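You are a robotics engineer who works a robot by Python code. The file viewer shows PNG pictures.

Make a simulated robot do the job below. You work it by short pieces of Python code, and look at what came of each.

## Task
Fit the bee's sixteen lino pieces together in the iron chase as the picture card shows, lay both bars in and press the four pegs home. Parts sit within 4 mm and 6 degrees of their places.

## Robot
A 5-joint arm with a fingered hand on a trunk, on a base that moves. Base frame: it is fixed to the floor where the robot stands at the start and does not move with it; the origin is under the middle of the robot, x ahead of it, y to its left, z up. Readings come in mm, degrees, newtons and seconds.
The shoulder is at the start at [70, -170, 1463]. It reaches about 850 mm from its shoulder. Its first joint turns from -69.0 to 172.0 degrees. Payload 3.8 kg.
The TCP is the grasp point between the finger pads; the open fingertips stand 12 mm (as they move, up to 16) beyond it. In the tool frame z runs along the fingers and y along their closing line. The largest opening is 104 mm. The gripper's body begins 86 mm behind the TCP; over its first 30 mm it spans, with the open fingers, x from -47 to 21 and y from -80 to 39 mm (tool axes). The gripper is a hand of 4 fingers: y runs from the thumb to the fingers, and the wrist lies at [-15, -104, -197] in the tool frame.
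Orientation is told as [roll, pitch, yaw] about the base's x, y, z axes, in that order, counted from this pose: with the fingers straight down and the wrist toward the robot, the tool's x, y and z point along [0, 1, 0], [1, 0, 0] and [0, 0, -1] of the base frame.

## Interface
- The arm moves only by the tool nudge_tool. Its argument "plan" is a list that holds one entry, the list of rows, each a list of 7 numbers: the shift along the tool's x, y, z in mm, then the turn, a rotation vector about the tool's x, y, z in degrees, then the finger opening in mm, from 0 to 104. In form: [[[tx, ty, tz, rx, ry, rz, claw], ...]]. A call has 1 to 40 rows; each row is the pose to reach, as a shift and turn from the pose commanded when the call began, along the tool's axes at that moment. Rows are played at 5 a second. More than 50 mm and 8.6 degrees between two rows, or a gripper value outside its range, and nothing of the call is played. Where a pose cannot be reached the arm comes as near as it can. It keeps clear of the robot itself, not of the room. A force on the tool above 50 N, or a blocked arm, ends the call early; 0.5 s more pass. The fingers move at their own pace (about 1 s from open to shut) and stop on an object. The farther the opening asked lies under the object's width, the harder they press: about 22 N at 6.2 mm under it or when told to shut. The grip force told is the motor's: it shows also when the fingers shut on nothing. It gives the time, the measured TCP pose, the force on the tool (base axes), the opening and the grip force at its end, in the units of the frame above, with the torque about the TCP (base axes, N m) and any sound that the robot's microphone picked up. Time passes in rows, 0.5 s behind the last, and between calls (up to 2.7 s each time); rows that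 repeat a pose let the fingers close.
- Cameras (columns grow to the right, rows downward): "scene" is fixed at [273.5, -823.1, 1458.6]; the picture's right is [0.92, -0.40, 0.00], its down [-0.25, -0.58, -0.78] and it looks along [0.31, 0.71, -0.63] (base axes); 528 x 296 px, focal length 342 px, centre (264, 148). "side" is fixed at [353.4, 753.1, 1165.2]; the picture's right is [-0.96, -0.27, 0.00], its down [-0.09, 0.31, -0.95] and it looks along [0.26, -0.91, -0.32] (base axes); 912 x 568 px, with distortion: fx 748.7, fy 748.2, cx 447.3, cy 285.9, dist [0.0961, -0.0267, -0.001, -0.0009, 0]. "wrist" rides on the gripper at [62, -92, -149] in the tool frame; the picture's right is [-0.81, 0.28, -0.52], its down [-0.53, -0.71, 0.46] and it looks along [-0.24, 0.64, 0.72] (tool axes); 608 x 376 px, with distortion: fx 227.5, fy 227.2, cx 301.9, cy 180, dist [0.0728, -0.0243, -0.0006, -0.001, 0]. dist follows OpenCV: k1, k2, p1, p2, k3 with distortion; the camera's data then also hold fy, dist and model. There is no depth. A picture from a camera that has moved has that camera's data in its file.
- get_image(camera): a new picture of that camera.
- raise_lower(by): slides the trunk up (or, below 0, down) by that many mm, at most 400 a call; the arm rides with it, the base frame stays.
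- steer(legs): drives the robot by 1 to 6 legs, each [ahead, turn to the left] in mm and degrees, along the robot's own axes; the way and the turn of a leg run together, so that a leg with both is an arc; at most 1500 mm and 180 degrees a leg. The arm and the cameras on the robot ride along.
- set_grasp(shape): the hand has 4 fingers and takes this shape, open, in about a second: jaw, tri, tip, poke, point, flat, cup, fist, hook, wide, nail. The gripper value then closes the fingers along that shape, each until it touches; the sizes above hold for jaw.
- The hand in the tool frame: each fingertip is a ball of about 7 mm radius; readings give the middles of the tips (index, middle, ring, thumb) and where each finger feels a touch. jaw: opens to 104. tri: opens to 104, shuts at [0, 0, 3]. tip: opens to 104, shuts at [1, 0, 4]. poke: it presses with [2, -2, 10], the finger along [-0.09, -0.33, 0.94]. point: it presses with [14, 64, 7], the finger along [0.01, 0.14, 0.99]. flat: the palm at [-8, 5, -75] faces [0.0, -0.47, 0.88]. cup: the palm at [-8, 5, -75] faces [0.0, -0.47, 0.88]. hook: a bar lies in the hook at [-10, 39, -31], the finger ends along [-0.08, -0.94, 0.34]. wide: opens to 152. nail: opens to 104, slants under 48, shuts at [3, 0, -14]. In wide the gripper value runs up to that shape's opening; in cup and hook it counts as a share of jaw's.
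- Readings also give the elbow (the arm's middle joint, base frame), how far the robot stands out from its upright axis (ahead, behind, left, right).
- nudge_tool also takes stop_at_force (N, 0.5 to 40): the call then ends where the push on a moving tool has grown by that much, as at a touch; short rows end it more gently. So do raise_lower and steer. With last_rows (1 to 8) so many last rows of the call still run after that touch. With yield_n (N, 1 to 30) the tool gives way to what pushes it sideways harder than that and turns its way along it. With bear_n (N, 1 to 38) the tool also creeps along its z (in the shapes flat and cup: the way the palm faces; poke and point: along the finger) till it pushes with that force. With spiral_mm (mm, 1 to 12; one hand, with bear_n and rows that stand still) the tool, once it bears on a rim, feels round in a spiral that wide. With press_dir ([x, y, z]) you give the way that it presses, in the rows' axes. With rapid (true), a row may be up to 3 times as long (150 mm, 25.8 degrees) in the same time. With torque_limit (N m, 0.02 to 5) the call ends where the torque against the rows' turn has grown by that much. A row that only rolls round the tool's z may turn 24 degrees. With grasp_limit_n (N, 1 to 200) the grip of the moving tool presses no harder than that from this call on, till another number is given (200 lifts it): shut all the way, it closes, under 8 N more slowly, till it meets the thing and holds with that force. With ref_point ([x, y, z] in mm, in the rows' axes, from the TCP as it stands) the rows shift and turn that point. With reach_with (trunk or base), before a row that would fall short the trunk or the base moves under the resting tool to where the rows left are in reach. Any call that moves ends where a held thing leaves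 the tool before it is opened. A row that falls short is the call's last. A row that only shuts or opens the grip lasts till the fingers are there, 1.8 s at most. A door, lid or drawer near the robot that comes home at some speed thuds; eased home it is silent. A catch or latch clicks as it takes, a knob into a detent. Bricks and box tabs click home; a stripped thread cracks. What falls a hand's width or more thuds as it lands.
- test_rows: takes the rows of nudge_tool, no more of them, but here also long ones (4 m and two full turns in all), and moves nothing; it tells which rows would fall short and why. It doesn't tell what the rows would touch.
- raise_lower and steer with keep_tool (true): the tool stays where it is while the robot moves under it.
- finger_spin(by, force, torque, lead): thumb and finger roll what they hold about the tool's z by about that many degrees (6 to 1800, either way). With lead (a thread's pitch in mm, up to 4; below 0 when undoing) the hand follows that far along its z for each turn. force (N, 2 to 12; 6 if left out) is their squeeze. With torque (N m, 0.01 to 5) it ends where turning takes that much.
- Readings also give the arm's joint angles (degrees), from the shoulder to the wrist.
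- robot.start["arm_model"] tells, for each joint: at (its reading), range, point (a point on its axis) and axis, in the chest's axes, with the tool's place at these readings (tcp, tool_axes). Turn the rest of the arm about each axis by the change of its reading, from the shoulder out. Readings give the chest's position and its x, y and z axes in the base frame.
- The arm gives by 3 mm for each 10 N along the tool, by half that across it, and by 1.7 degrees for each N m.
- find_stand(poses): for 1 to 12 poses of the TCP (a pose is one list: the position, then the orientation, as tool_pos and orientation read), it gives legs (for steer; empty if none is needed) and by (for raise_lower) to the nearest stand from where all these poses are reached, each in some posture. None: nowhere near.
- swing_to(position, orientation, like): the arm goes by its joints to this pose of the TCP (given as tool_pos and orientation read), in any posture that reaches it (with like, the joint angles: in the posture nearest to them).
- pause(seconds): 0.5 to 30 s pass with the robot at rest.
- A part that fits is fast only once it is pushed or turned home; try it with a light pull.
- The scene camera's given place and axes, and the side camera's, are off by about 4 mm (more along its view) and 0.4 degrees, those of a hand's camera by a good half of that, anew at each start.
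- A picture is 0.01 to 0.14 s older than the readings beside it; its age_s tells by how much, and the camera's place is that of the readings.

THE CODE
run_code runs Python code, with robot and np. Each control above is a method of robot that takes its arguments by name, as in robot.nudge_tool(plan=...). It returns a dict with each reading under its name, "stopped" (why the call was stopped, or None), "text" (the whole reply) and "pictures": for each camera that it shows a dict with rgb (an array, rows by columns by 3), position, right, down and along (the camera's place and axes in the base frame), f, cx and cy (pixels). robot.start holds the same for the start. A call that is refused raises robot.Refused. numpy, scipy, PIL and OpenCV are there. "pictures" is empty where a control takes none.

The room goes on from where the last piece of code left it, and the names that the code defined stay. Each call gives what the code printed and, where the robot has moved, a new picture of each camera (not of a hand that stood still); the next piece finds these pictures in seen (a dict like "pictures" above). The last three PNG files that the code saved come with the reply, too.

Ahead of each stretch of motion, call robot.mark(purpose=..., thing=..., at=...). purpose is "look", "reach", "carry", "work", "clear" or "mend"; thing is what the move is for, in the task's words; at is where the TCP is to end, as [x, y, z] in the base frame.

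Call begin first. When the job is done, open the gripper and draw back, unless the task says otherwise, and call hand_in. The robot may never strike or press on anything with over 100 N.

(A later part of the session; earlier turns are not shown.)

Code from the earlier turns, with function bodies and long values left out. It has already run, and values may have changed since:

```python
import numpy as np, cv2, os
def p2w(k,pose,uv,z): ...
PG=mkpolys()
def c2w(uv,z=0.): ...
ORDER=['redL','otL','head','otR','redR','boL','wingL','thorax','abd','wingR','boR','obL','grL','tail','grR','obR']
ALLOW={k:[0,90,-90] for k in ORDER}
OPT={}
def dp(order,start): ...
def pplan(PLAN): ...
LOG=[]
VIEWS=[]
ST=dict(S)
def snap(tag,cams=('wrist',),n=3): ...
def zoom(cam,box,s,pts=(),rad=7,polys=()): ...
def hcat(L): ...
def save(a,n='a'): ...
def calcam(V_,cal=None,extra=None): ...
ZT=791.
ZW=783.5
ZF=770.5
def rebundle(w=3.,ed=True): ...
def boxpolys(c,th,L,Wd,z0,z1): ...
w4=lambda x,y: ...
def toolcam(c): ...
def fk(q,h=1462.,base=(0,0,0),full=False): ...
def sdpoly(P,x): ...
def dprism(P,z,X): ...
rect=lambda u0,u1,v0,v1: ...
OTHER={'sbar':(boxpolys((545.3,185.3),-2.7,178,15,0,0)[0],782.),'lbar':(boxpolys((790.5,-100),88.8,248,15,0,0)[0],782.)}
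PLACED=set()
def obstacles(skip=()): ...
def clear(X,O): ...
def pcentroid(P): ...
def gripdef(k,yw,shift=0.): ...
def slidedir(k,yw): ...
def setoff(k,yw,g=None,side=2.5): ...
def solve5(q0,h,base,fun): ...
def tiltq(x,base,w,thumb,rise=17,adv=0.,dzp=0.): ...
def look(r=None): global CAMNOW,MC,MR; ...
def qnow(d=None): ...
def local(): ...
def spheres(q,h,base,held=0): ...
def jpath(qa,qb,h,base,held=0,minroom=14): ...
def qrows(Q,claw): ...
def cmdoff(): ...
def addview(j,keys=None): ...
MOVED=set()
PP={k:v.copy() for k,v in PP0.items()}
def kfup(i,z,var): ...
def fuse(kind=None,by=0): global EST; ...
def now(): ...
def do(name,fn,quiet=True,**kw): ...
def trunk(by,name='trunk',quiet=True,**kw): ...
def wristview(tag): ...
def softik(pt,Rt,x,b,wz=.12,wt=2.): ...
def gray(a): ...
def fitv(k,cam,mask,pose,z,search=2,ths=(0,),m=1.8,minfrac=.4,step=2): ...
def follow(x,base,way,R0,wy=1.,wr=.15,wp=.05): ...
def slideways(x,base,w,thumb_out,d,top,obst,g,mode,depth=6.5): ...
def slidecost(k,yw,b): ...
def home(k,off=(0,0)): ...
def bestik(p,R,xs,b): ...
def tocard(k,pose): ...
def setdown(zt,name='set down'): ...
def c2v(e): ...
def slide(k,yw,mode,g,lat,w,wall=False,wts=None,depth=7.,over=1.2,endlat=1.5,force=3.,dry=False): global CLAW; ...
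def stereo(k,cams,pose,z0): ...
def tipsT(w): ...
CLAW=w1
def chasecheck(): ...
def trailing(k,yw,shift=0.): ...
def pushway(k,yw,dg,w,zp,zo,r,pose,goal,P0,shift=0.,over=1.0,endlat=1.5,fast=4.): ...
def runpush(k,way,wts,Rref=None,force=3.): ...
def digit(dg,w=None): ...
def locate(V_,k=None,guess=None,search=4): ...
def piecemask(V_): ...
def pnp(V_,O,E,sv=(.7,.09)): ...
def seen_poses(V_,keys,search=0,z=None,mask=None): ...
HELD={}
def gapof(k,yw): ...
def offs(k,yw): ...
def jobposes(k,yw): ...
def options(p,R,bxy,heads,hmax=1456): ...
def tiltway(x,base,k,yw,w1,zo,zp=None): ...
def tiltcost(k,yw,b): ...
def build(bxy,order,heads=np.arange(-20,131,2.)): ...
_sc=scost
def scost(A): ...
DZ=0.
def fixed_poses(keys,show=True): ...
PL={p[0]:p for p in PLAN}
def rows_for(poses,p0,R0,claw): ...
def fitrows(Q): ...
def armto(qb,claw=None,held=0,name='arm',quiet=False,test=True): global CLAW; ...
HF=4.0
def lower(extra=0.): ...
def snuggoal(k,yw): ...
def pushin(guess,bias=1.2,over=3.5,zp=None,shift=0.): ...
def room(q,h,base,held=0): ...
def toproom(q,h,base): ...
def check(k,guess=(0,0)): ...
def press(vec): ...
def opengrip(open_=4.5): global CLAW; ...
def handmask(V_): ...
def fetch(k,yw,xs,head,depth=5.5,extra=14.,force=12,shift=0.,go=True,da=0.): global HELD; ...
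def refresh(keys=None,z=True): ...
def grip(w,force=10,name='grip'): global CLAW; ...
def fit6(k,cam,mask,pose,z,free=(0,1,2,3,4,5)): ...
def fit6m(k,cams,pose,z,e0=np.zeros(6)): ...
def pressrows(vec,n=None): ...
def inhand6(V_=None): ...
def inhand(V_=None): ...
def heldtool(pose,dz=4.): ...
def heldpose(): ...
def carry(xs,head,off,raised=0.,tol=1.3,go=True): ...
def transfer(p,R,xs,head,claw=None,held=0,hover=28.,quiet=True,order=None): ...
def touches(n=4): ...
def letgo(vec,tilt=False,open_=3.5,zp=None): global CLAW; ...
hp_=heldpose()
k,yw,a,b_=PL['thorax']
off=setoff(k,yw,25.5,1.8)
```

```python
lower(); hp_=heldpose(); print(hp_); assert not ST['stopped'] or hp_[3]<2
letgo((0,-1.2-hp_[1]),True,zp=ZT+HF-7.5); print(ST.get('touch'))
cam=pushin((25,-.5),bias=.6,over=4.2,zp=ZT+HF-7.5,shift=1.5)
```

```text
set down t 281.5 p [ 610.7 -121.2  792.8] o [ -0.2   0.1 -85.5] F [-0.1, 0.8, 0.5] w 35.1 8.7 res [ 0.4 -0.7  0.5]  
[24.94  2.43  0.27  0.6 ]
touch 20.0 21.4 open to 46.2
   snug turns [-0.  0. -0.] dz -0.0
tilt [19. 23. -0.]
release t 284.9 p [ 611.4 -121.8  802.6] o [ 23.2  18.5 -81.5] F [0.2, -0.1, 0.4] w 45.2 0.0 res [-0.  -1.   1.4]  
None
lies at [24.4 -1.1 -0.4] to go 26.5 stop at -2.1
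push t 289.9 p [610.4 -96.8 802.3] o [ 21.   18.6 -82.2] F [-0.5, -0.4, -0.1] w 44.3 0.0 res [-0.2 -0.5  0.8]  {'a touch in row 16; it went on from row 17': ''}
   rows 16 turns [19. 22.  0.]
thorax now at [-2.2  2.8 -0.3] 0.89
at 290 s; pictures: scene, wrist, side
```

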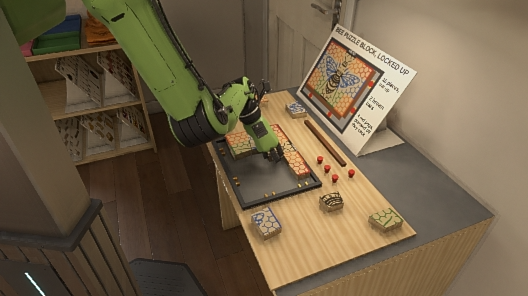

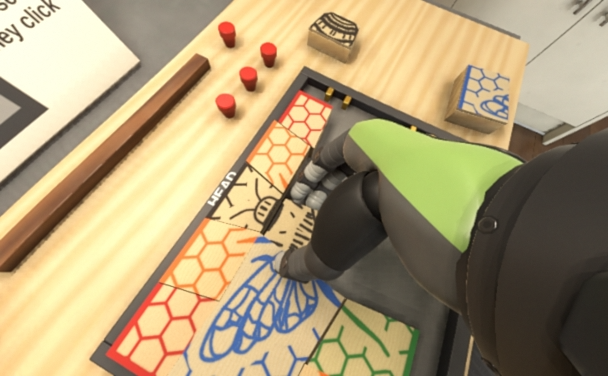

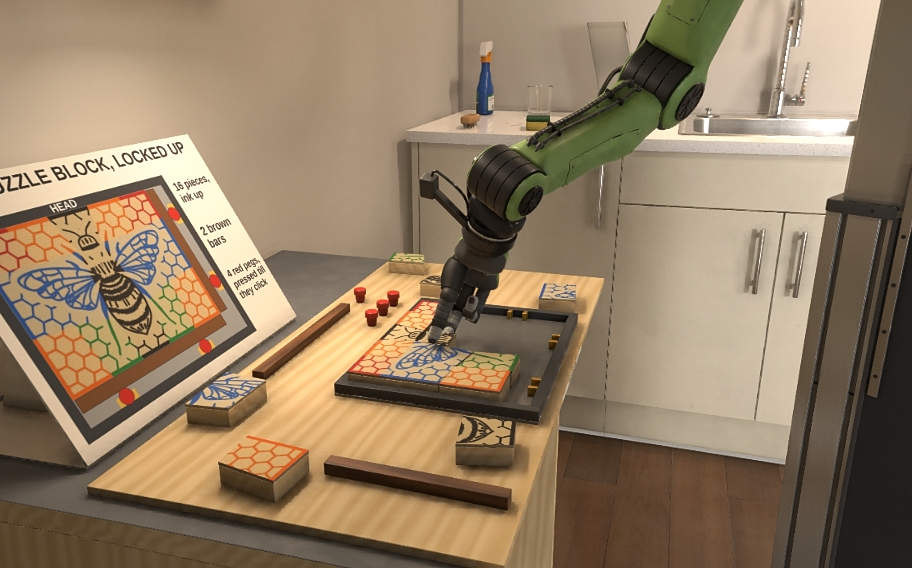

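```python
REST2=['abd','wingR','boR','tail','grR','obR']; ALLOW['abd']=[90]
def scost(A): return _sc(A)+200*np.maximum(A[:,7]-.5,0)+(A[:,10]*.9 if A.shape[1]>10 else 0)
x,b=local(); tot,PLAN=dp(REST2,np.r_[x,round(b[2]),0,OPT['abd',90,0][0,8:10],0]); pplan(PLAN); PL.update({p[0]:p for p in PLAN})
for k,yw,a,b in PLAN: print(k,tiltcost(k,yw,b)[1:])
k,yw,a,b_=PL['abd']; PP[k][1]-=1.5; fetch(k,yw,a,a[6],depth=6.5,force=9); refresh()
```

```text
abd      90 [ -40   50   73  -31  104 1400   60] 1.12 [  74 -165    0] | [ -57   73  101    0   59 1305   64] 0.2 [  74 -165   37]
wingR    90 [  26   33   61  -67   54 1250   64] 0.43 [  74 -165    0] | [ -60   95   98   17   57 1248   52] 0.2 [  74 -165   21]
boR       0 [ -61  114  111   18   48 1202   22] 0.2 [  74 -165    0] | [ -15   26  121  -77   44 1253   34] 0.53 [  74 -165  114]
tail     90 [ -52  105  117   -9   81 1183   74] 0.22 [  74 -165    0] | [ -56  103  119   -2   64 1206   48] 0.21 [  74 -165   42]
grR      90 [  27   41   47  -89  101 1262   36] 0.47 [  74 -165    0] | [ -51  112  125   -7   74 1162   36] 0.22 [  74 -165   55]
obR      90 [ -54  112   82    7  114 1144   80] 0.21 [  74 -165    0] | [ -56   41   68   26   37 1425   80] 0.16 [  74 -165   15]
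abd (np.float64(0.01744437982938507), array([17.1 , 12.97,  1.56]))
wingR (np.float64(0.007933134811537457), array([16.03,  8.08,  0.72]))
boR (np.float64(0.18314317547719838), array([12.64, 14.78,  8.55]))
tail (np.float64(0.007202223965464327), array([25.44,  6.13,  0.71]))
grR (np.float64(0.009728621358704004), array([27.96,  8.44,  0.78]))
obR (np.float64(0.005933369512035824), array([15.92,  5.52,  0.68]))
arm t 294.4 {'room': 29, 'tilt': 28, 'length': 245, 'rows': 14} 14 dq 0.1
hover: seen [ 0.7 -0.8 -0.1] 0.98 error [ 1.  -0.2] 0.2
grip t 299.6 p [ 677.6 -332.   789. ] o [-0.1 -0.  -9.9] F [-0.1, -0.8, 0.3] w 46.9 8.9 res [0.4 0.6 0.5]  
held: moved [-0.2  0.5 -1.2] 0.99 touch [[9.1, 25.1, 3.6], [-8.1, 24.8, 4.1], None, [0.1, -28.2, 3.8]] depth 7.4
redL [-0.9, -0.9, -0.1]; otL [-0.7, -1.0, -0.0]; head [-0.6, -0.9, 0.1]; otR [1.0, -1.1, -0.0]; redR [0.7, 2.8, 0.0]; boL [-0.9, -1.2, -0.2]; wingL [-1.7, -1.0, 0.2]; thorax [-2.3, 3.2, 0.3]; obL [-1.0, -0.8, 0.2]; grL [-1.1, 0.9, 0.3];
at 300 s; pictures: scene, wrist, side
```

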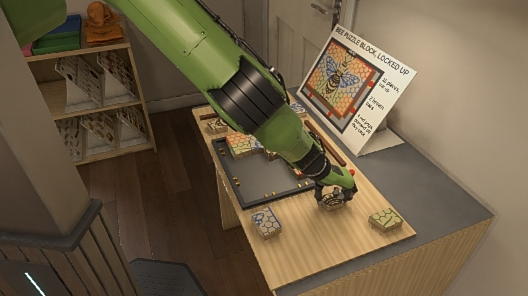

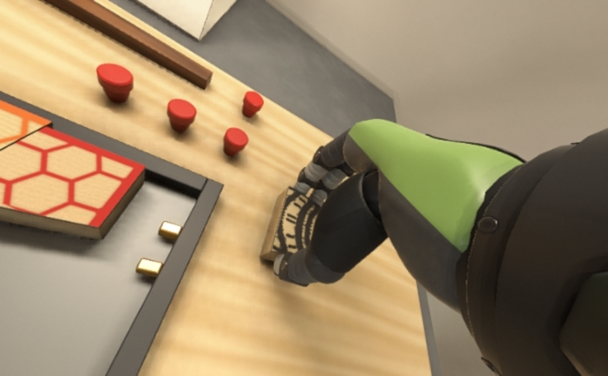

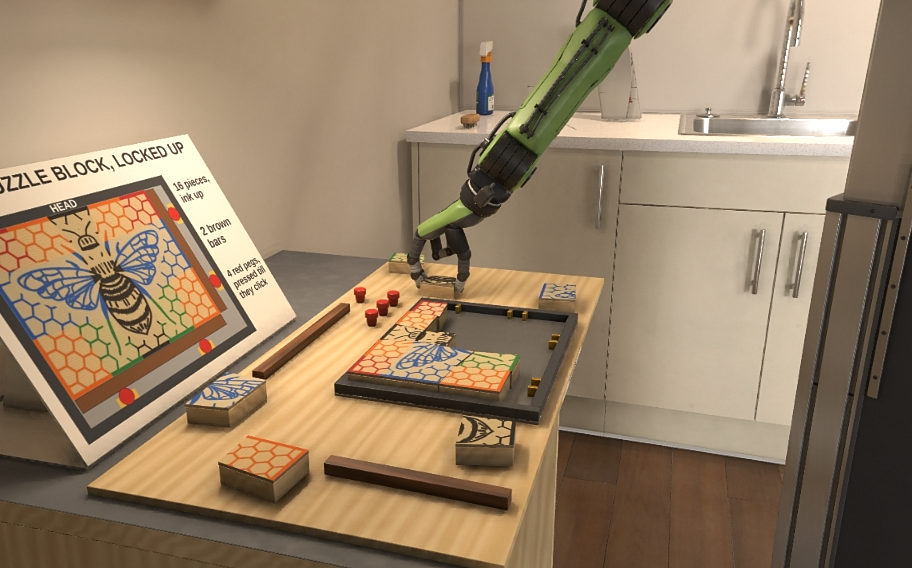

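```python
off=np.array([28.,5.2]); carry(b_,b_[6],off,raised=.8)
lower(); hp_=heldpose(); print(hp_); assert not ST['stopped'] or hp_[3]<2
letgo((0,0.2-hp_[1]),True,zp=ZT+HF-7.5); print(ST.get('touch'))
cam=pushin((27,1),bias=5,over=4.,zp=ZT+HF-7.5,shift=3)
```

```text
arm t 305.4 {'room': 18, 'tilt': 3, 'length': 228, 'rows': 15} 15 dq 0.1
over place: slip [-0.2  0.1 -0.3] view says [-0.2  0.3  0.9] error (u,v) [ 0.1 -0. ] -0.3
set down t 309.9 p [ 566.8 -121.6  793.5] o [ 0.  -0.1 82.3] F [0.4, 0.7, 0.3] w 48.0 9.1 res [-0.3  0.1  0.4]  
[27.93  5.62 -0.46  1.16]
touch 24.9 28.1 open to 59.6
   snug turns [-0.3 -0.2  0. ] dz 0.1
tilt [-17.  12.  -1.]
release t 312.8 p [ 573.5 -122.9  803.3] o [ 12.1 -17.4  81.7] F [-0.4, -0.1, -0.5] w 59.6 0.0 res [ 0.3 -0.5  0.2]  
None
lies at [27.3 -0.3 -0.9] to go 29.6 stop at -2.4
push t 317.8 p [581.9 -94.  803.4] o [  6.2 -17.   82.8] F [-0.3, -1.6, -0.9] w 56.8 0.1 res [ 0.6 -1.2 -1.5]  {'a touch in row 15; it went on from row 16': ''}
   rows 15 turns [17. 12.  1.]
abd now at [-2.  -0.4  0.3] 0.98
at 318 s; pictures: scene, wrist, side
```

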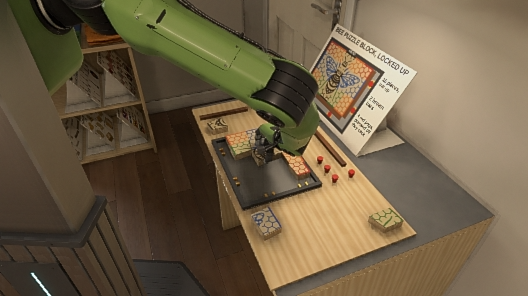

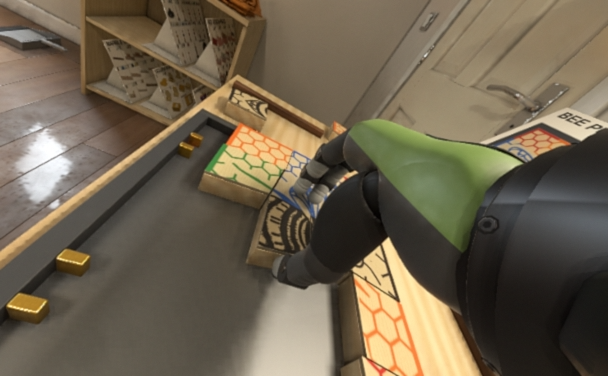

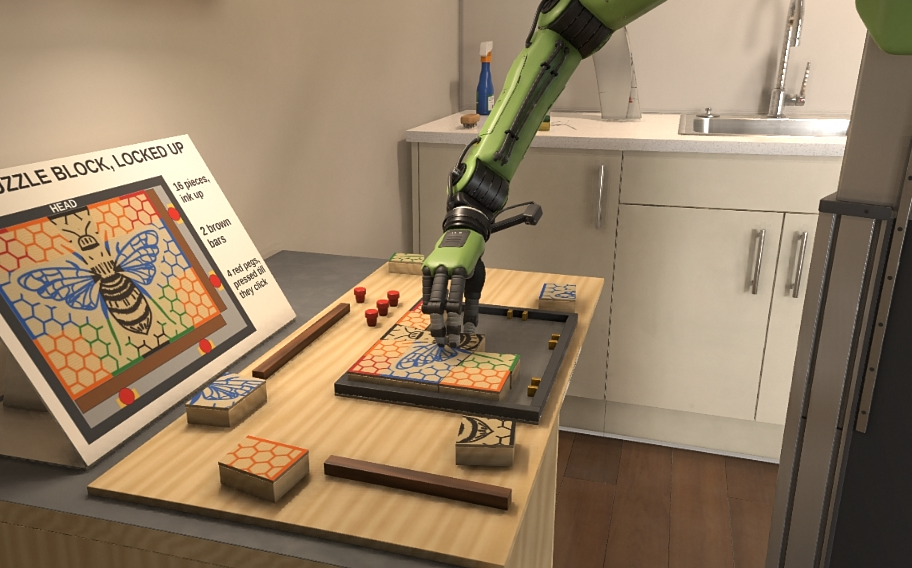

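```python
k,yw,a,b_=PL['wingR']; fetch(k,yw,a,a[6],depth=7.,force=10); refresh()
off=setoff(k,yw,27.5,5.0); print(off); carry(b_,b_[6],off,raised=.8)
```

```text
arm t 322.4 {'room': 14, 'tilt': 18, 'length': 298, 'rows': 15} 15 dq 0.7
hover: seen [ 1.5 -0.2  0.1] 0.98 error [0.5 1.4] -0.4
grip t 327.1 p [793.4 100.3 789.4] o [0.  0.1 0.4] F [0.5, 0.0, 0.2] w 47.0 9.7 res [-0.9  0.2  1.2]  
held: moved [ 3.2 -0.6  0.4] 0.98 touch [[8.3, 25.9, 3.8], [-9.2, 26.1, 2.3], None, [0.3, -25.2, 2.7]] depth 7.1
redL [-1.0, -0.9, -0.1]; otL [-0.7, -0.9, -0.1]; head [-0.8, -0.8, -0.0]; otR [1.0, -1.1, -0.0]; redR [0.7, 2.8, 0.0]; boL [-1.2, -1.2, -0.1]; wingL [-1.6, -0.9, 0.1]; thorax [-1.9, -0.7, -0.0]; abd [-1.9, -0.4, -0.2]; obL [-1.1, -0.8, 0.3]; grL [-1.2, 0.9, 0.3]; 
[27.61  4.34]
arm t 334.2 {'room': 13, 'tilt': 14, 'length': 272, 'rows': 19} 19 dq 0.2
over place: slip [-1.   0.1 -0.5] view says [-0.1  0.9  1.2] error (u,v) [-0.3  0.1] -0.3
at 335 s; pictures: scene, wrist, side
```

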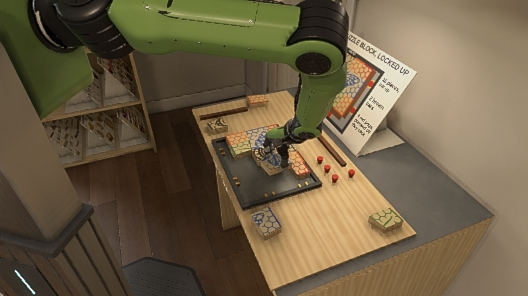

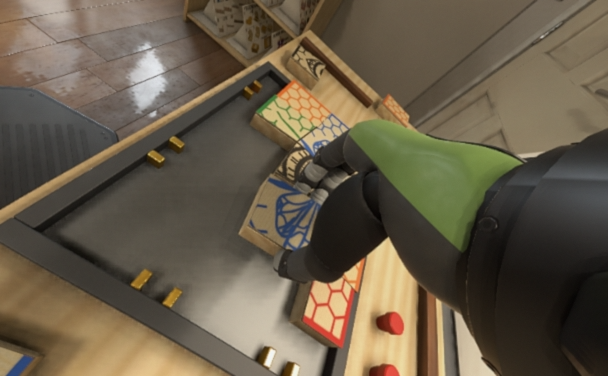

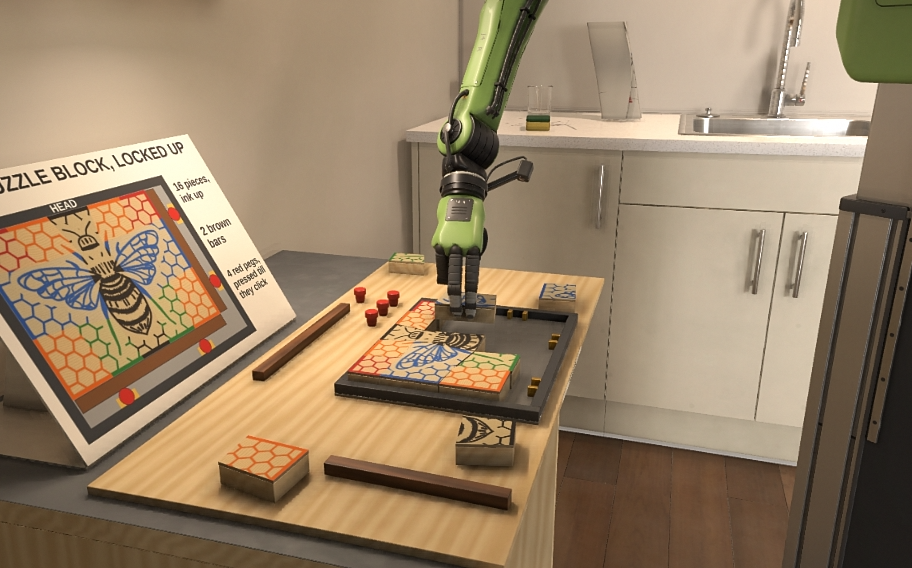

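```python
lower(); hp_=heldpose(); print(hp_); assert not ST['stopped'] or hp_[3]<2
letgo((0,-2.4-hp_[1]),True,zp=ZT+HF-7.5); print(ST.get('touch'))
_sg=snuggoal
def snuggoal(k,yw): return max(_sg(k,yw),-1.3)
cam=pushin((27,-1.5),bias=1.8,over=3.4,zp=ZT+HF-7.5,shift=2)
```

```text
set down t 337.1 p [ 591.2 -170.9  794.7] o [ 0.3  0.3 96.1] F [-0.2, 0.4, -1.0] w 45.8 9.9 res [0.1 1.2 0.6]  
[27.27  4.78 -0.03  2.25]
touch 25.8 24.9 open to 55.2
   snug turns [ 0.4 -1.2  0.1] dz 0.3
tilt [-18.  -2.   0.]
release t 339.9 p [ 598.1 -171.1  802.6] o [ -3.  -17.3  96.3] F [-0.5, -0.5, 0.0] w 55.5 0.1 res [0.2 0.1 0. ]  
None
lies at [27.6 -0.5  1.9] to go 29.0 stop at -1.3
push t 344.2 p [ 593.2 -146.   802.9] o [ -8.  -17.9  96.8] F [-0.7, 0.8, 0.6] w 54.5 0.1 res [-0.4  0.3  0.6]  
   rows 15 turns [19.  8.  1.]
wingR now at [-2.2  0.2  0. ] 0.98
at 344 s; pictures: scene, wrist, side
```

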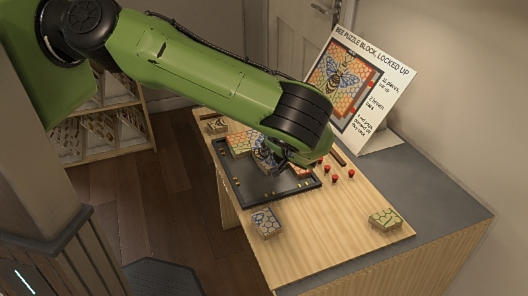

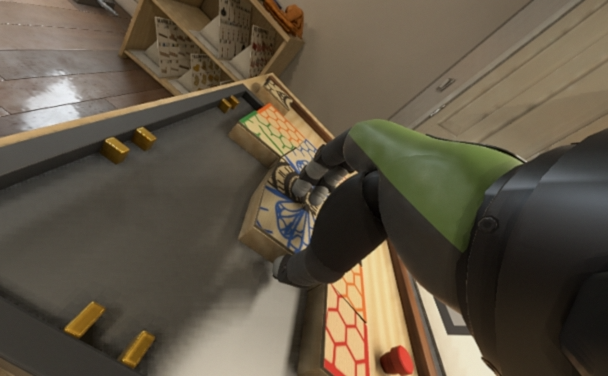

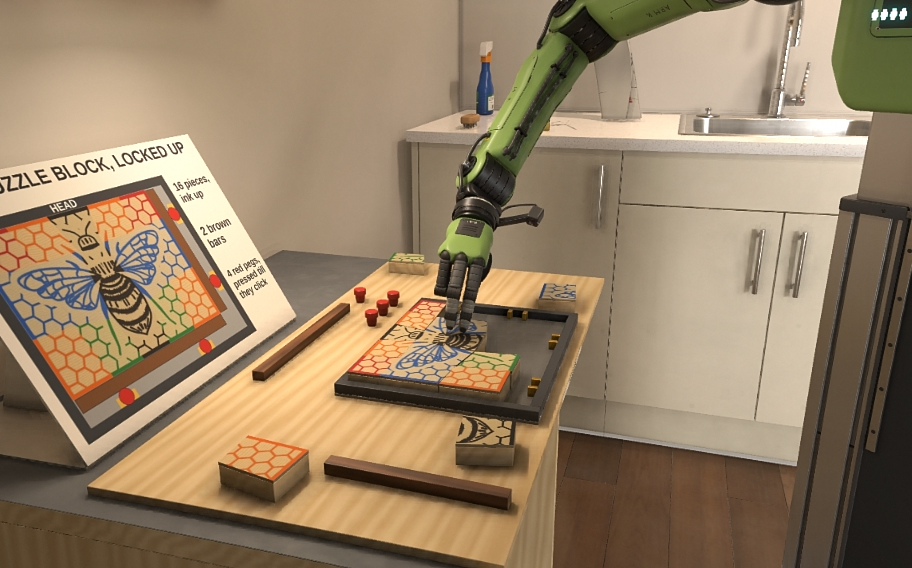

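```python
k,yw,a,b_=PL['boR']; PP[k][1]-=1.5; fetch(k,yw,a,a[6],depth=7.,force=10); refresh()
off=setoff(k,yw,28.,0.6); print(off); carry(b_,b_[6],off,raised=.8)
```

```text
arm t 349.6 {'room': 24, 'tilt': 20, 'length': 99, 'rows': 9} 9 dq 0.4
hover: seen [-0.3 -1.1 -0.2] 0.97 error [-0.6  1.3] 0.3
grip t 354.5 p [ 490.4 -330.8  789.4] o [-0.   0.3 97.1] F [-0.7, 1.3, -0.5] w 66.5 10.0 res [-0.4  0.2  0.2]  
held: moved [-0.4 -1.6 -0.3] 0.98 touch [[8.3, 33.9, 3.9], [-8.1, 34.3, 4.6], None, [0.0, -35.7, 2.8]] depth 7.1
redL [-0.9, -0.9, -0.1]; otL [-0.6, -0.9, -0.1]; head [-0.6, -0.9, 0.1]; otR [0.9, -1.1, -0.0]; redR [1.8, 0.5, -3.1]; boL [-1.1, -1.2, -0.1]; wingL [-1.5, -0.9, 0.1]; thorax [-1.7, -0.8, -0.0]; abd [-1.9, -0.4, -0.3]; wingR [-2.1, -0.2, 0.0]; obL [-0.9, -0.8, 0.2]; grL [-1.0, 0.9, 0.3]; 
[ 2.17 27.92]
arm t 361.7 {'room': 20, 'tilt': 11, 'length': 102, 'rows': 18} 18 dq 0.3
over place: slip [ 0.2  0.2 -0.1] view says [-0.1  1.7  0.5] error (u,v) [-2.  -0.3] -0.1
over place: slip [0.1 0.1 0. ] view says [-0.5  1.6  0.4] error (u,v) [-0.1  0.2] -0.1
at 363 s; pictures: scene, wrist, side
```

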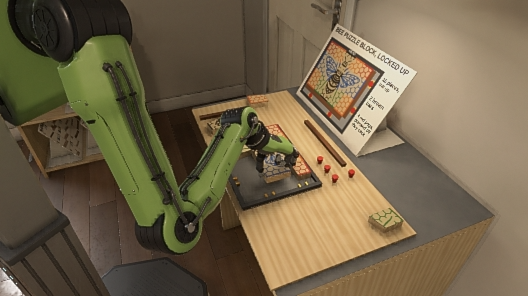

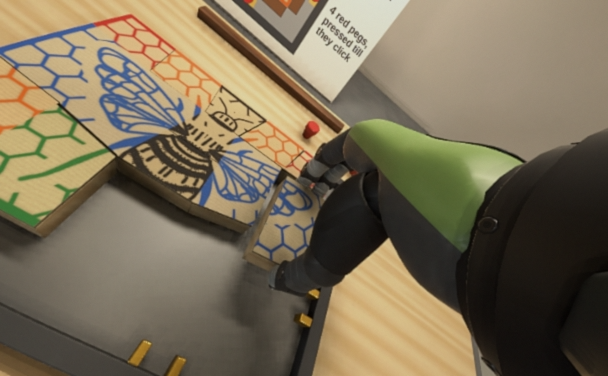

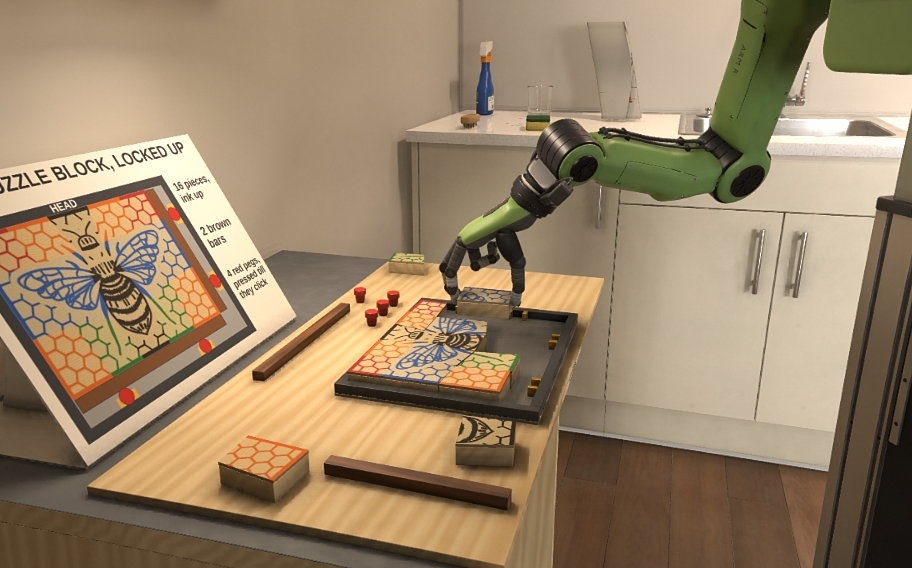

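```python
def digitsph(w):
    T=tipsT(w); al=np.radians(np.clip(31+(66-w)*.3,0,50)); be=np.radians(np.clip(14+(66-w)*.5,0,45)); X=[];r=[]
    for i in(0,1):
        K=np.array([0,14.4*np.sin(al),-14.4*np.cos(al)]); X+=[T[i],T[i]+K/2,T[i]+K,T[i]+[0,2,8.3]]; r+=[7,7.2,7.4,.5]
    K=np.array([0,-19.5*np.sin(be),-19.5*np.cos(be)]); X+=[T[2],T[2]+K/2,T[2]+K,T[2]+[0,-4.5,8]]; r+=[7.7,7.8,8,.5]
    return np.array(X),np.array(r)
def clearpose(p,R,w,O):
    X,r=digitsph(w); X=p+X@R.T; best=[(99,''),(99,'')]
    for i,(x,rr) in enumerate(zip(X,r)):
        c=min([(float(dprism(P,z,x)-rr),k) for k,(P,z) in O.items() if np.abs(P[:,:2].mean(0)-x[:2]).max()<200]+[(float(x[2]-rr-ZF),'floor')]); best[i>7]=min(best[i>7],c)
    return [(round(a,1),b) for a,b in best]
def obstacles(skip=()):
    O={k:(p2w(k,PP[k],PG[k],0),ZT+DZ+(HF if k in PLACED else 0)) for k in ORDER if k in PLACED or k not in MOVED}; O.update(OTHER)
    for n,r_ in dict(wT=rect(-12,294,-12,0),wB=rect(-12,294,212,224),wL=rect(-12,0,-12,224),wR=rect(282,294,-12,224),g1=rect(42,70,201,212),g2=rect(180,208,201,212),g3=rect(271,282,26,54),g4=rect(271,282,126,154)).items(): O[n]=(c2w(r_),ZW+DZ)
    return {k:v for k,v in O.items() if k not in skip}
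def drytilt(vec,zp):
    k,yw=HELD['k'],HELD['yw']; yf,yt=touches(); w1=2*max(yf,yt)+3.5; Q,x,b=pressrows(vec)
    way,dg,R0=tiltway(np.r_[Q[-1],x[5]],b,k,yw,w1,ZT+HF+12.5,zp); d=-c2v(slidedir(k,yw)[0]); way+=[(dg,way[-1][1]+d*s,w1,way[-1][3]) for s in(10,20,32)]
    Q2,err,rv=follow(np.r_[Q[-1],x[5]],b,way,R0,.4 if dg=='T' else 1,.15,.05); O=obstacles([k]); print(err,rv.round().tolist())
    for q in np.vstack([Q[-1],Q2]): print(clearpose(*fk(q,x[5],b),w1,O),q.round())
lower(); hp_=heldpose(); print(hp_); assert not ST['stopped'] or hp_[3]<2
drytilt((-2.,0),ZT+HF-7.5)
```

```text
set down t 365.7 p [ 572.5 -198.3  793.7] o [-0.1  0.2  3.2] F [0.7, -0.1, 0.2] w 66.6 10.1 res [-0.7  0.2  0.5]  
[ 1.87 28.48 -1.35  0.89]
   snug turns [ 0.1  0.1 -0. ] dz 0.0
0.20147263604451382 [[-4.0, 4.0, -1.0], [-8.0, 9.0, -2.0], [-11.0, 14.0, -5.0], [-14.0, 16.0, -10.0], [-14.0, 16.0, -9.0], [-14.0, 15.0, -8.0], [-14.0, 14.0, -6.0]]
[(4.6, 'redR'), (7.5, 'floor')] [-14.  25. 120. -76.  43.]
[(8.0, 'redR'), (6.9, 'floor')] [-18.  27. 121. -68.  48.]
[(10.4, 'redR'), (6.4, 'floor')] [-22.  31. 122. -59.  54.]
[(11.5, 'wingR'), (6.0, 'floor')] [-26.  34. 121. -48.  58.]
[(10.7, 'wingR'), (5.7, 'floor')] [-29.  36. 119. -39.  59.]
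[(6.2, 'redR'), (5.7, 'floor')] [-27.  36. 118. -41.  59.]
[(4.6, 'redR'), (5.6, 'floor')] [-25.  35. 117. -42.  59.]
[(4.6, 'redR'), (5.6, 'floor')] [-23.  35. 116. -43.  58.]
at 366 s; pictures: scene, wrist, side
```

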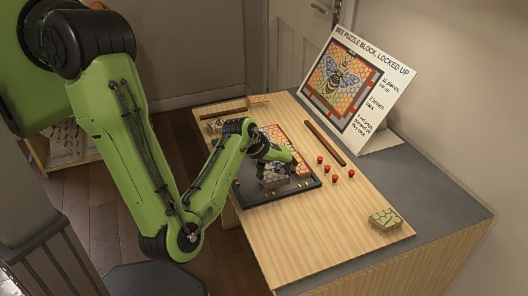

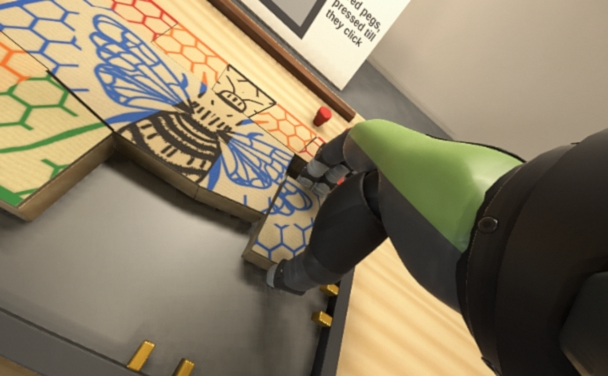

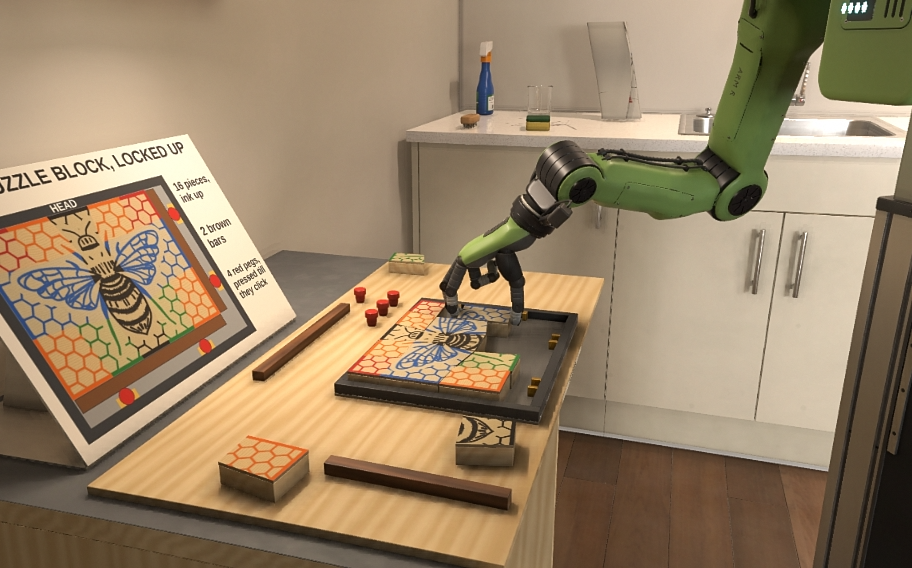

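```python
letgo((-1.8,0),True,zp=ZT+HF-7.5); print(ST.get('touch'))
snuggoal=lambda k,yw:-1.3
cam=pushin((0,28),bias=0.3,over=4.2,zp=ZT+HF-7.5,shift=3)
```

```text
touch 34.1 35.8 open to 75.2
   snug turns [ 0.1  0.1 -0. ] dz 0.0
tilt [-14.  16. -10.]
release t 368.6 p [ 573.  -191.6  803.6] o [ 15.4 -14.5  11.2] F [0.3, 1.5, 0.0] w 75.6 0.1 res [ 1.  -0.4  0.4]  
None
lies at [ 0.6 26.8 -0.2] to go 28.1 stop at -1.3
push t 373.1 p [ 598.8 -191.9  803.7] o [ 14.1 -14.5   8.3] F [0.6, -0.3, -0.1] w 76.2 0.0 res [-0.3  0.1 -0.9]  
   rows 16 turns [14. 16. 10.]
boR now at [-1.6 -1.1 -0. ] 0.96
at 373 s; pictures: scene, wrist, side
```

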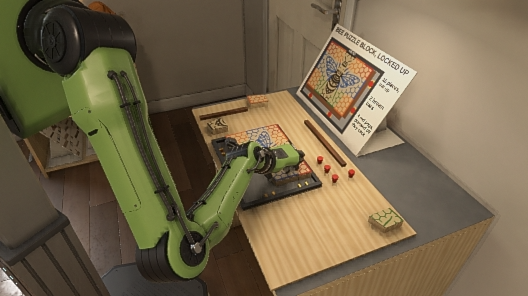

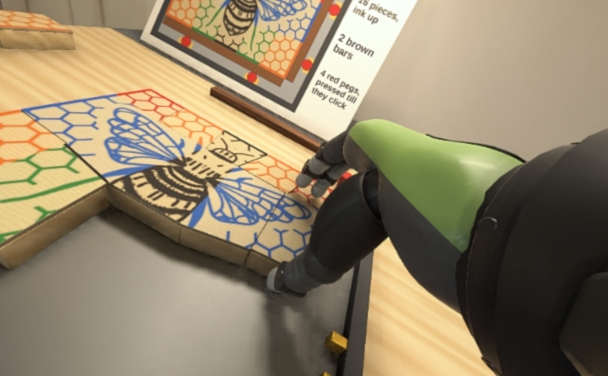

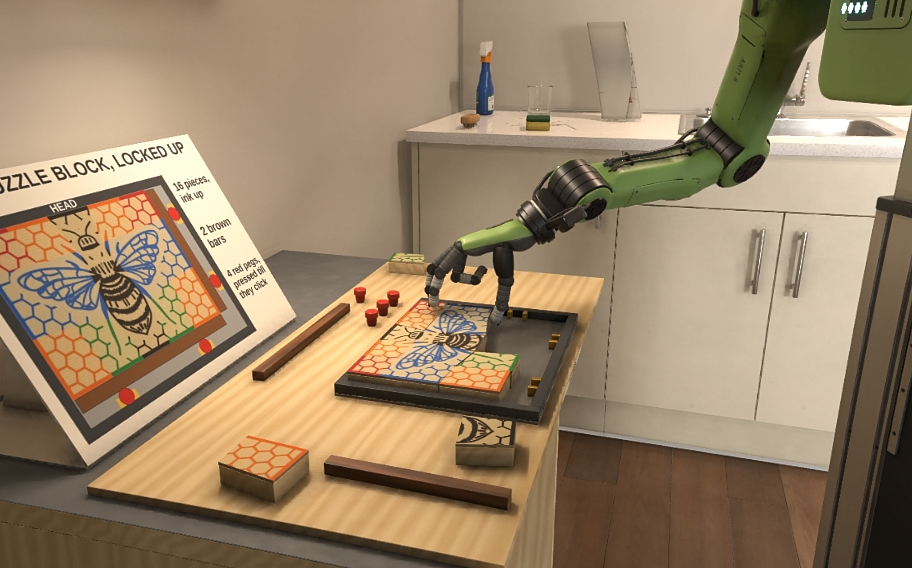

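```python
k,yw,a,b_=PL['tail']; fetch(k,yw,a,a[6],depth=7.,force=9); refresh()
off=setoff(k,yw,28.,2.0); print(off); carry(b_,b_[6],off,raised=.8)
lower(); hp_=heldpose(); print(hp_); assert not ST['stopped'] or hp_[3]<2
drytilt((0,-1.-hp_[1]),ZT+HF-7.5)
```

```text
arm t 379.2 {'room': 26, 'tilt': 20, 'length': 82, 'rows': 11} 11 dq 0.1
hover: seen [-0.5  0.8  0. ] 0.99 error [0.4 0.3] -0.1
grip t 384.4 p [497.3 110.6 788.7] o [  0.2  -0.1 103.9] F [-0.4, 0.4, 0.6] w 46.2 9.2 res [0.3 0.1 0.5]  
held: moved [-0.8 -1.1  0.1] 0.98 touch [[9.1, 26.1, 4.5], [-9.2, 26.2, 4.6], None, [-0.4, -26.2, 3.3]] depth 7.7
redL [-0.9, -0.9, -0.1]; otL [-0.7, -0.9, -0.1]; head [-0.9, -0.9, -0.0]; otR [0.9, -1.2, 0.0]; redR [2.0, -0.9, 0.3]; boL [-1.1, -1.2, -0.1]; wingL [-1.6, -0.9, 0.2]; thorax [-2.0, -0.8, -0.2]; abd [-1.9, -0.4, -0.2]; wingR [-2.1, -0.2, -0.0]; boR [-1.5, -1.0, -0.0]; obL [-1.1, -0.8, 0.1]; grL [-1.2, 0.8, 0.2]; 
[28.  2.]
arm t 389.3 {'room': 16, 'tilt': 0, 'length': 60, 'rows': 6} 6 dq 0.6
over place: slip [ 0.1 -0.4  0.2] view says [-0.   1.3  0.5] error (u,v) [-1.8  0.8] 0.1
over place: slip [ 0.1 -0.2  0.1] view says [0.1 0.7 0.3] error (u,v) [0.5 0.3] 0.1
set down t 393.0 p [ 523.7 -122.9  793. ] o [ 0.4 -0.5 94.8] F [-0.3, 0.4, -1.4] w 45.9 8.6 res [-0.4  0.1 -0.4]  
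[28.71  2.44  0.09  1.14]
   snug turns [-0.  -0.1  0. ] dz 0.1
0.007302957506965413 [[-5.0, 4.0, -0.0], [-9.0, 5.0, -0.0], [-13.0, 6.0, -0.0], [-17.0, 6.0, -0.0], [-17.0, 1.0, -0.0], [-19.0, -3.0, 0.0], [-26.0, -6.0, 1.0]]
[(5.8, 'floor'), (6.2, 'floor')] [-56. 102. 118.  -1.  63.]
[(10.3, 'grL'), (5.8, 'floor')] [-55.  98. 114.   8.  63.]
[(13.3, 'grL'), (5.5, 'floor')] [-54.  94. 112.  13.  61.]
[(15.4, 'abd'), (5.3, 'floor')] [-53.  90. 110.  18.  59.]
[(17.2, 'grL'), (5.1, 'floor')] [-51.  86. 108.  22.  56.]
[(8.2, 'grL'), (5.0, 'floor')] [-50.  85. 112.  16.  53.]
[(7.0, 'grL'), (5.0, 'floor')] [-49.  81. 114.  11.  48.]
[(15.2, 'grL'), (4.9, 'floor')] [-46.  74. 112.  16.  42.]
at 393 s; pictures: scene, wrist, side
```

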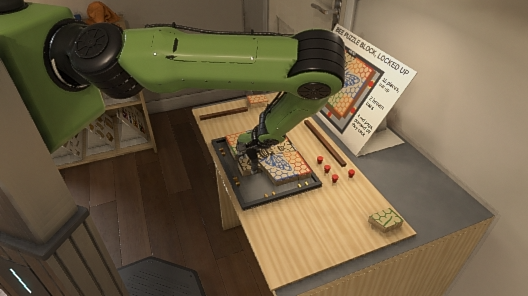

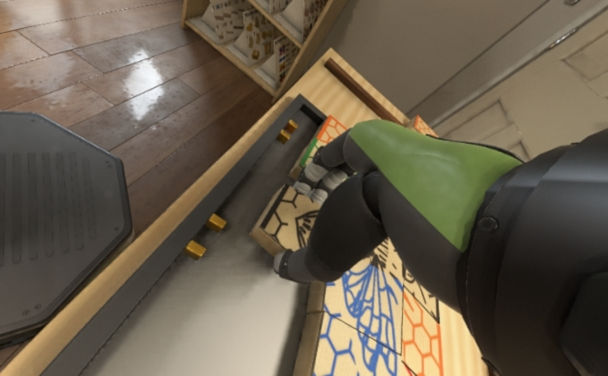

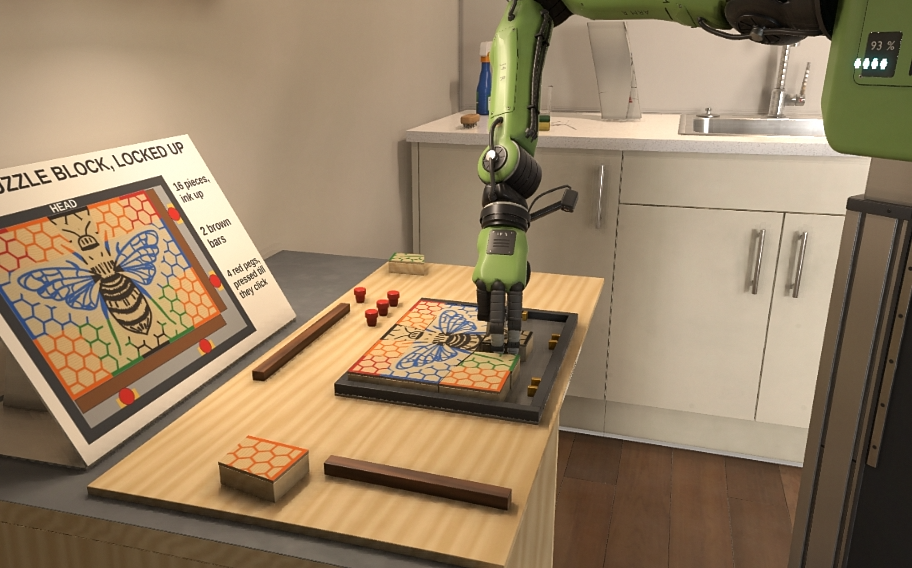

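```python
letgo((0,-.8-hp_[1]),True,zp=ZT+HF-7.5); print(ST.get('touch'))
snuggoal=lambda k,yw:-1.0
cam=pushin((28,-.3),bias=0.,over=2.8,zp=ZT+HF-7.5,shift=1)
```

```text
touch 25.1 25.9 open to 55.4
   snug turns [-0.  -0.1  0. ] dz 0.1
tilt [-17.   6.  -0.]
release t 396.1 p [ 527.9 -122.5  803.2] o [  5.9 -17.8  94.5] F [-0.4, 0.1, -0.1] w 56.2 0.1 res [-0.1 -0.7 -1.6]  
None
lies at [26.7 -0.2  0.3] to go 27.7 stop at -1.0
push t 400.2 p [523.1 -97.2 807.2] o [ -4.4 -22.5  95.2] F [0.6, -0.7, 0.1] w 54.4 0.1 res [ 0.4 -0.1  0.9]  
   rows 14 turns [25.  6.  1.]
tail now at [-1.8 -0.8  0.1] 0.94
at 400 s; pictures: scene, wrist, side
```

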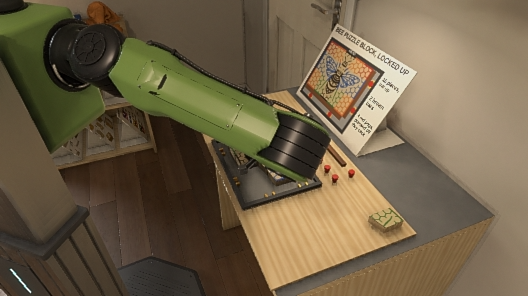

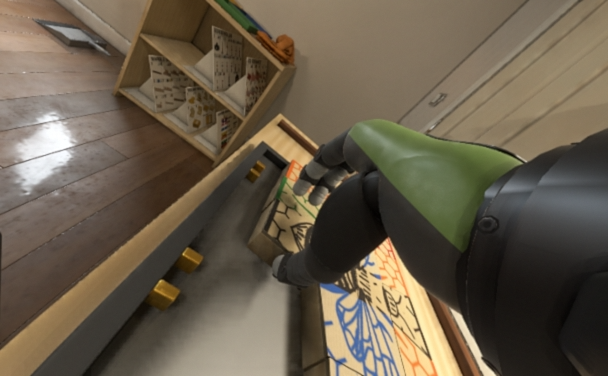

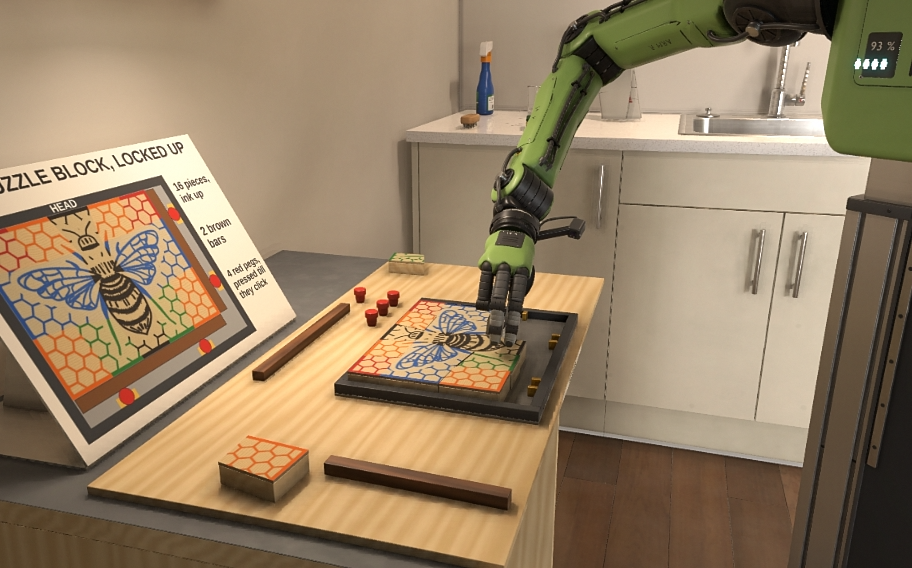

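```python
k,yw,a,b_=PL['grR']; PP[k][1]-=1.5; fetch(k,yw,a,a[6],depth=7.,force=9); refresh()
off=setoff(k,yw,26.,1.6); print(off); carry(b_,b_[6],off,raised=.8)
lower(); hp_=heldpose(); print(hp_); assert not ST['stopped'] or hp_[3]<2
drytilt((0,-1.),ZT+HF-7.5)
```

```text
arm t 409.2 {'room': 31, 'tilt': 23, 'length': 361, 'rows': 26} 26 dq 0.2
hover: seen [ 0.7 -1.6  0.1] 0.98 error [ 1.5 -1.3] -0.0
grip t 413.6 p [ 769.8 -440.5  787.4] o [  0.1  -0.  -89.2] F [0.3, -0.8, 1.2] w 42.9 8.9 res [-0.2 -1.3 -0.9]  
held: moved [ 0.  -1.  -0.3] 0.95 touch [[8.6, 24.4, 4.1], [-8.3, 23.6, 2.9], None, [0.1, -22.7, 3.1]] depth 9.0
redL [-0.9, -0.9, -0.1]; otL [-0.6, -0.9, -0.1]; head [-0.7, -0.9, 0.1]; otR [0.9, -1.1, -0.0]; redR [1.9, -0.9, 0.1]; boL [-1.0, -1.3, -0.1]; wingL [-1.5, -0.9, 0.1]; thorax [-1.8, -0.8, -0.1]; abd [-1.8, -0.5, -0.2]; wingR [-2.0, -0.3, -0.0]; boR [-1.4, -1.1, 0.1]; obL [-1.0, -0.9, 0.1]; grL [-1.1, 0.8, 0.2]; tail [-1.6, -0.8, 0.1]; 
[26.38 -1.01]
   SHIFT in the hand [1.9 1.4 0.7] sink -6.5 tilt [1.6 0.4] 0.95
Traceback (most recent call last):
  File "code85", line 3, in <module>
    off=setoff(k,yw,26.,1.6); print(off); carry(b_,b_[6],off,raised=.8)
                                          ~~~~~^^^^^^^^^^^^^^^^^^^^^^^^
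  File "code69", line 30, in carry
    o=inhand(); assert o['ncc']>.75,o; assert HELD.get('dz',0)>-4.5 and np.abs(HELD.get('tilt',0)).max()<7,HELD
                                              ^^^^^^^^^^^^^^^^^^^^^^^^^^^^^^^^^^^^^^^^^^^^^^^^^^^^^^^^^^^^
AssertionError: {'k': 'grR', 'yw': 90, 'pose': array([ 771.21, -439.26,  187.43]), 'tool': (array([ 769.81, -440.53,  787.42]), array([[ 1.  ,  0.01,  0.  ],
       [ 0.01, -1.  , -0.  ],
       [ 0.  ,  0.  , -1.  ]])), 'w': np.float64(46.43222630383054), 'dz': np.float64(-6.501947161232238), 'tilt': array([1.57, 0.43])}
at 415 s; pictures: scene, wrist, side
```

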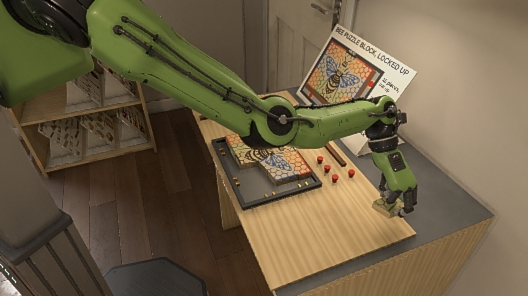

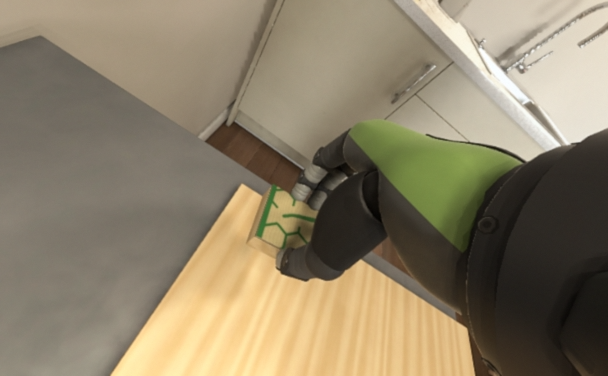

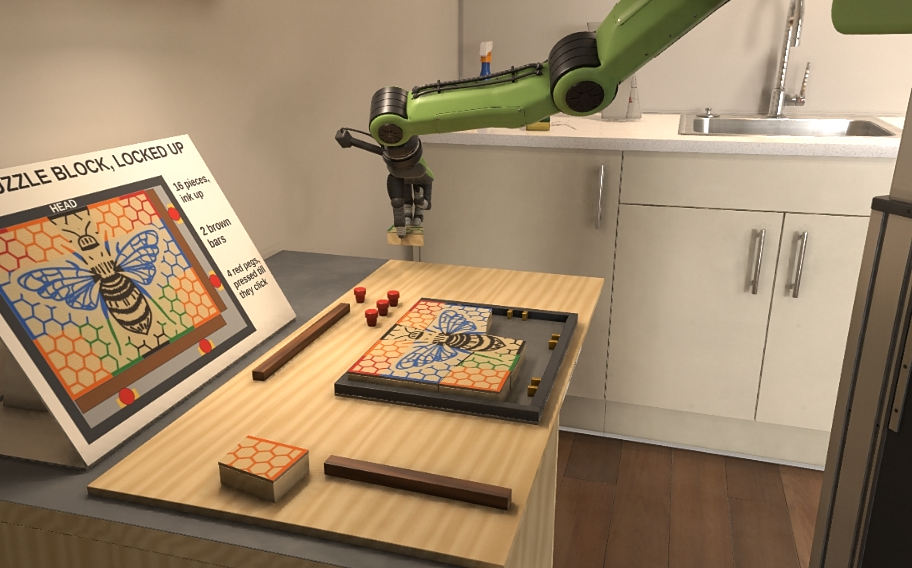

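```python
for d in LOG[-4:]: print(d['name'],d['t'],d['est'][0].round(1),d['wrist_force'],d['gripper_width'],d['finger_force'],d.get('touch'))
V_=wristview('shifted'); sv=snap('shifted',('side','scene')); H=[a for a in VIEWS if a['tag']=='held grR'][-1]
p,R=now(); X=p+tipsT(46)@R.T; p0,R0=HELD['tool']; poly=p+(p2w('grR',HELD['pose'],PG['grR'],ZT+HELD['dz'])-p0)@R0@R.T; print('top',poly[:,2],'tips',X[:,2])
save(hcat([zoom(H['cam'],(225,160,345,295),3.5),zoom(V_['cam'],(225,160,345,295),3.5),zoom(calcam(VIEWS[-2]),(380,205,435,252),10,polys=[poly]),zoom(calcam(VIEWS[-1]),(368,185,418,222),8,polys=[poly])]))
```

```text
down 410.2 [ 771.3 -439.3  818.5] [-0.5, 0.0, 0.3] 60.0 0.0 None
onto 412.4 [ 770.8 -439.7  788.5] [0.0, 0.4, -0.4] 60.0 0.1 None
grip 413.6 [ 769.8 -440.5  787.4] [0.3, -0.8, 1.2] 42.9 8.9 [[8.6, 24.4, 4.1], [-8.3, 23.6, 2.9], None, [0.1, -22.7, 3.1]]
up 414.9 [ 769.9 -440.1  848.3] [-1.0, -0.3, -0.5] 42.2 8.7 [[6.8, 23.3, 4.1], [-7.8, 23.8, 4.8], None, [-0.7, -24.2, 3.3]]
top [847.13 847.21 847.19 847.12] tips [844.69 844.27 845.05]
at 415 s; pictures: a.png
```

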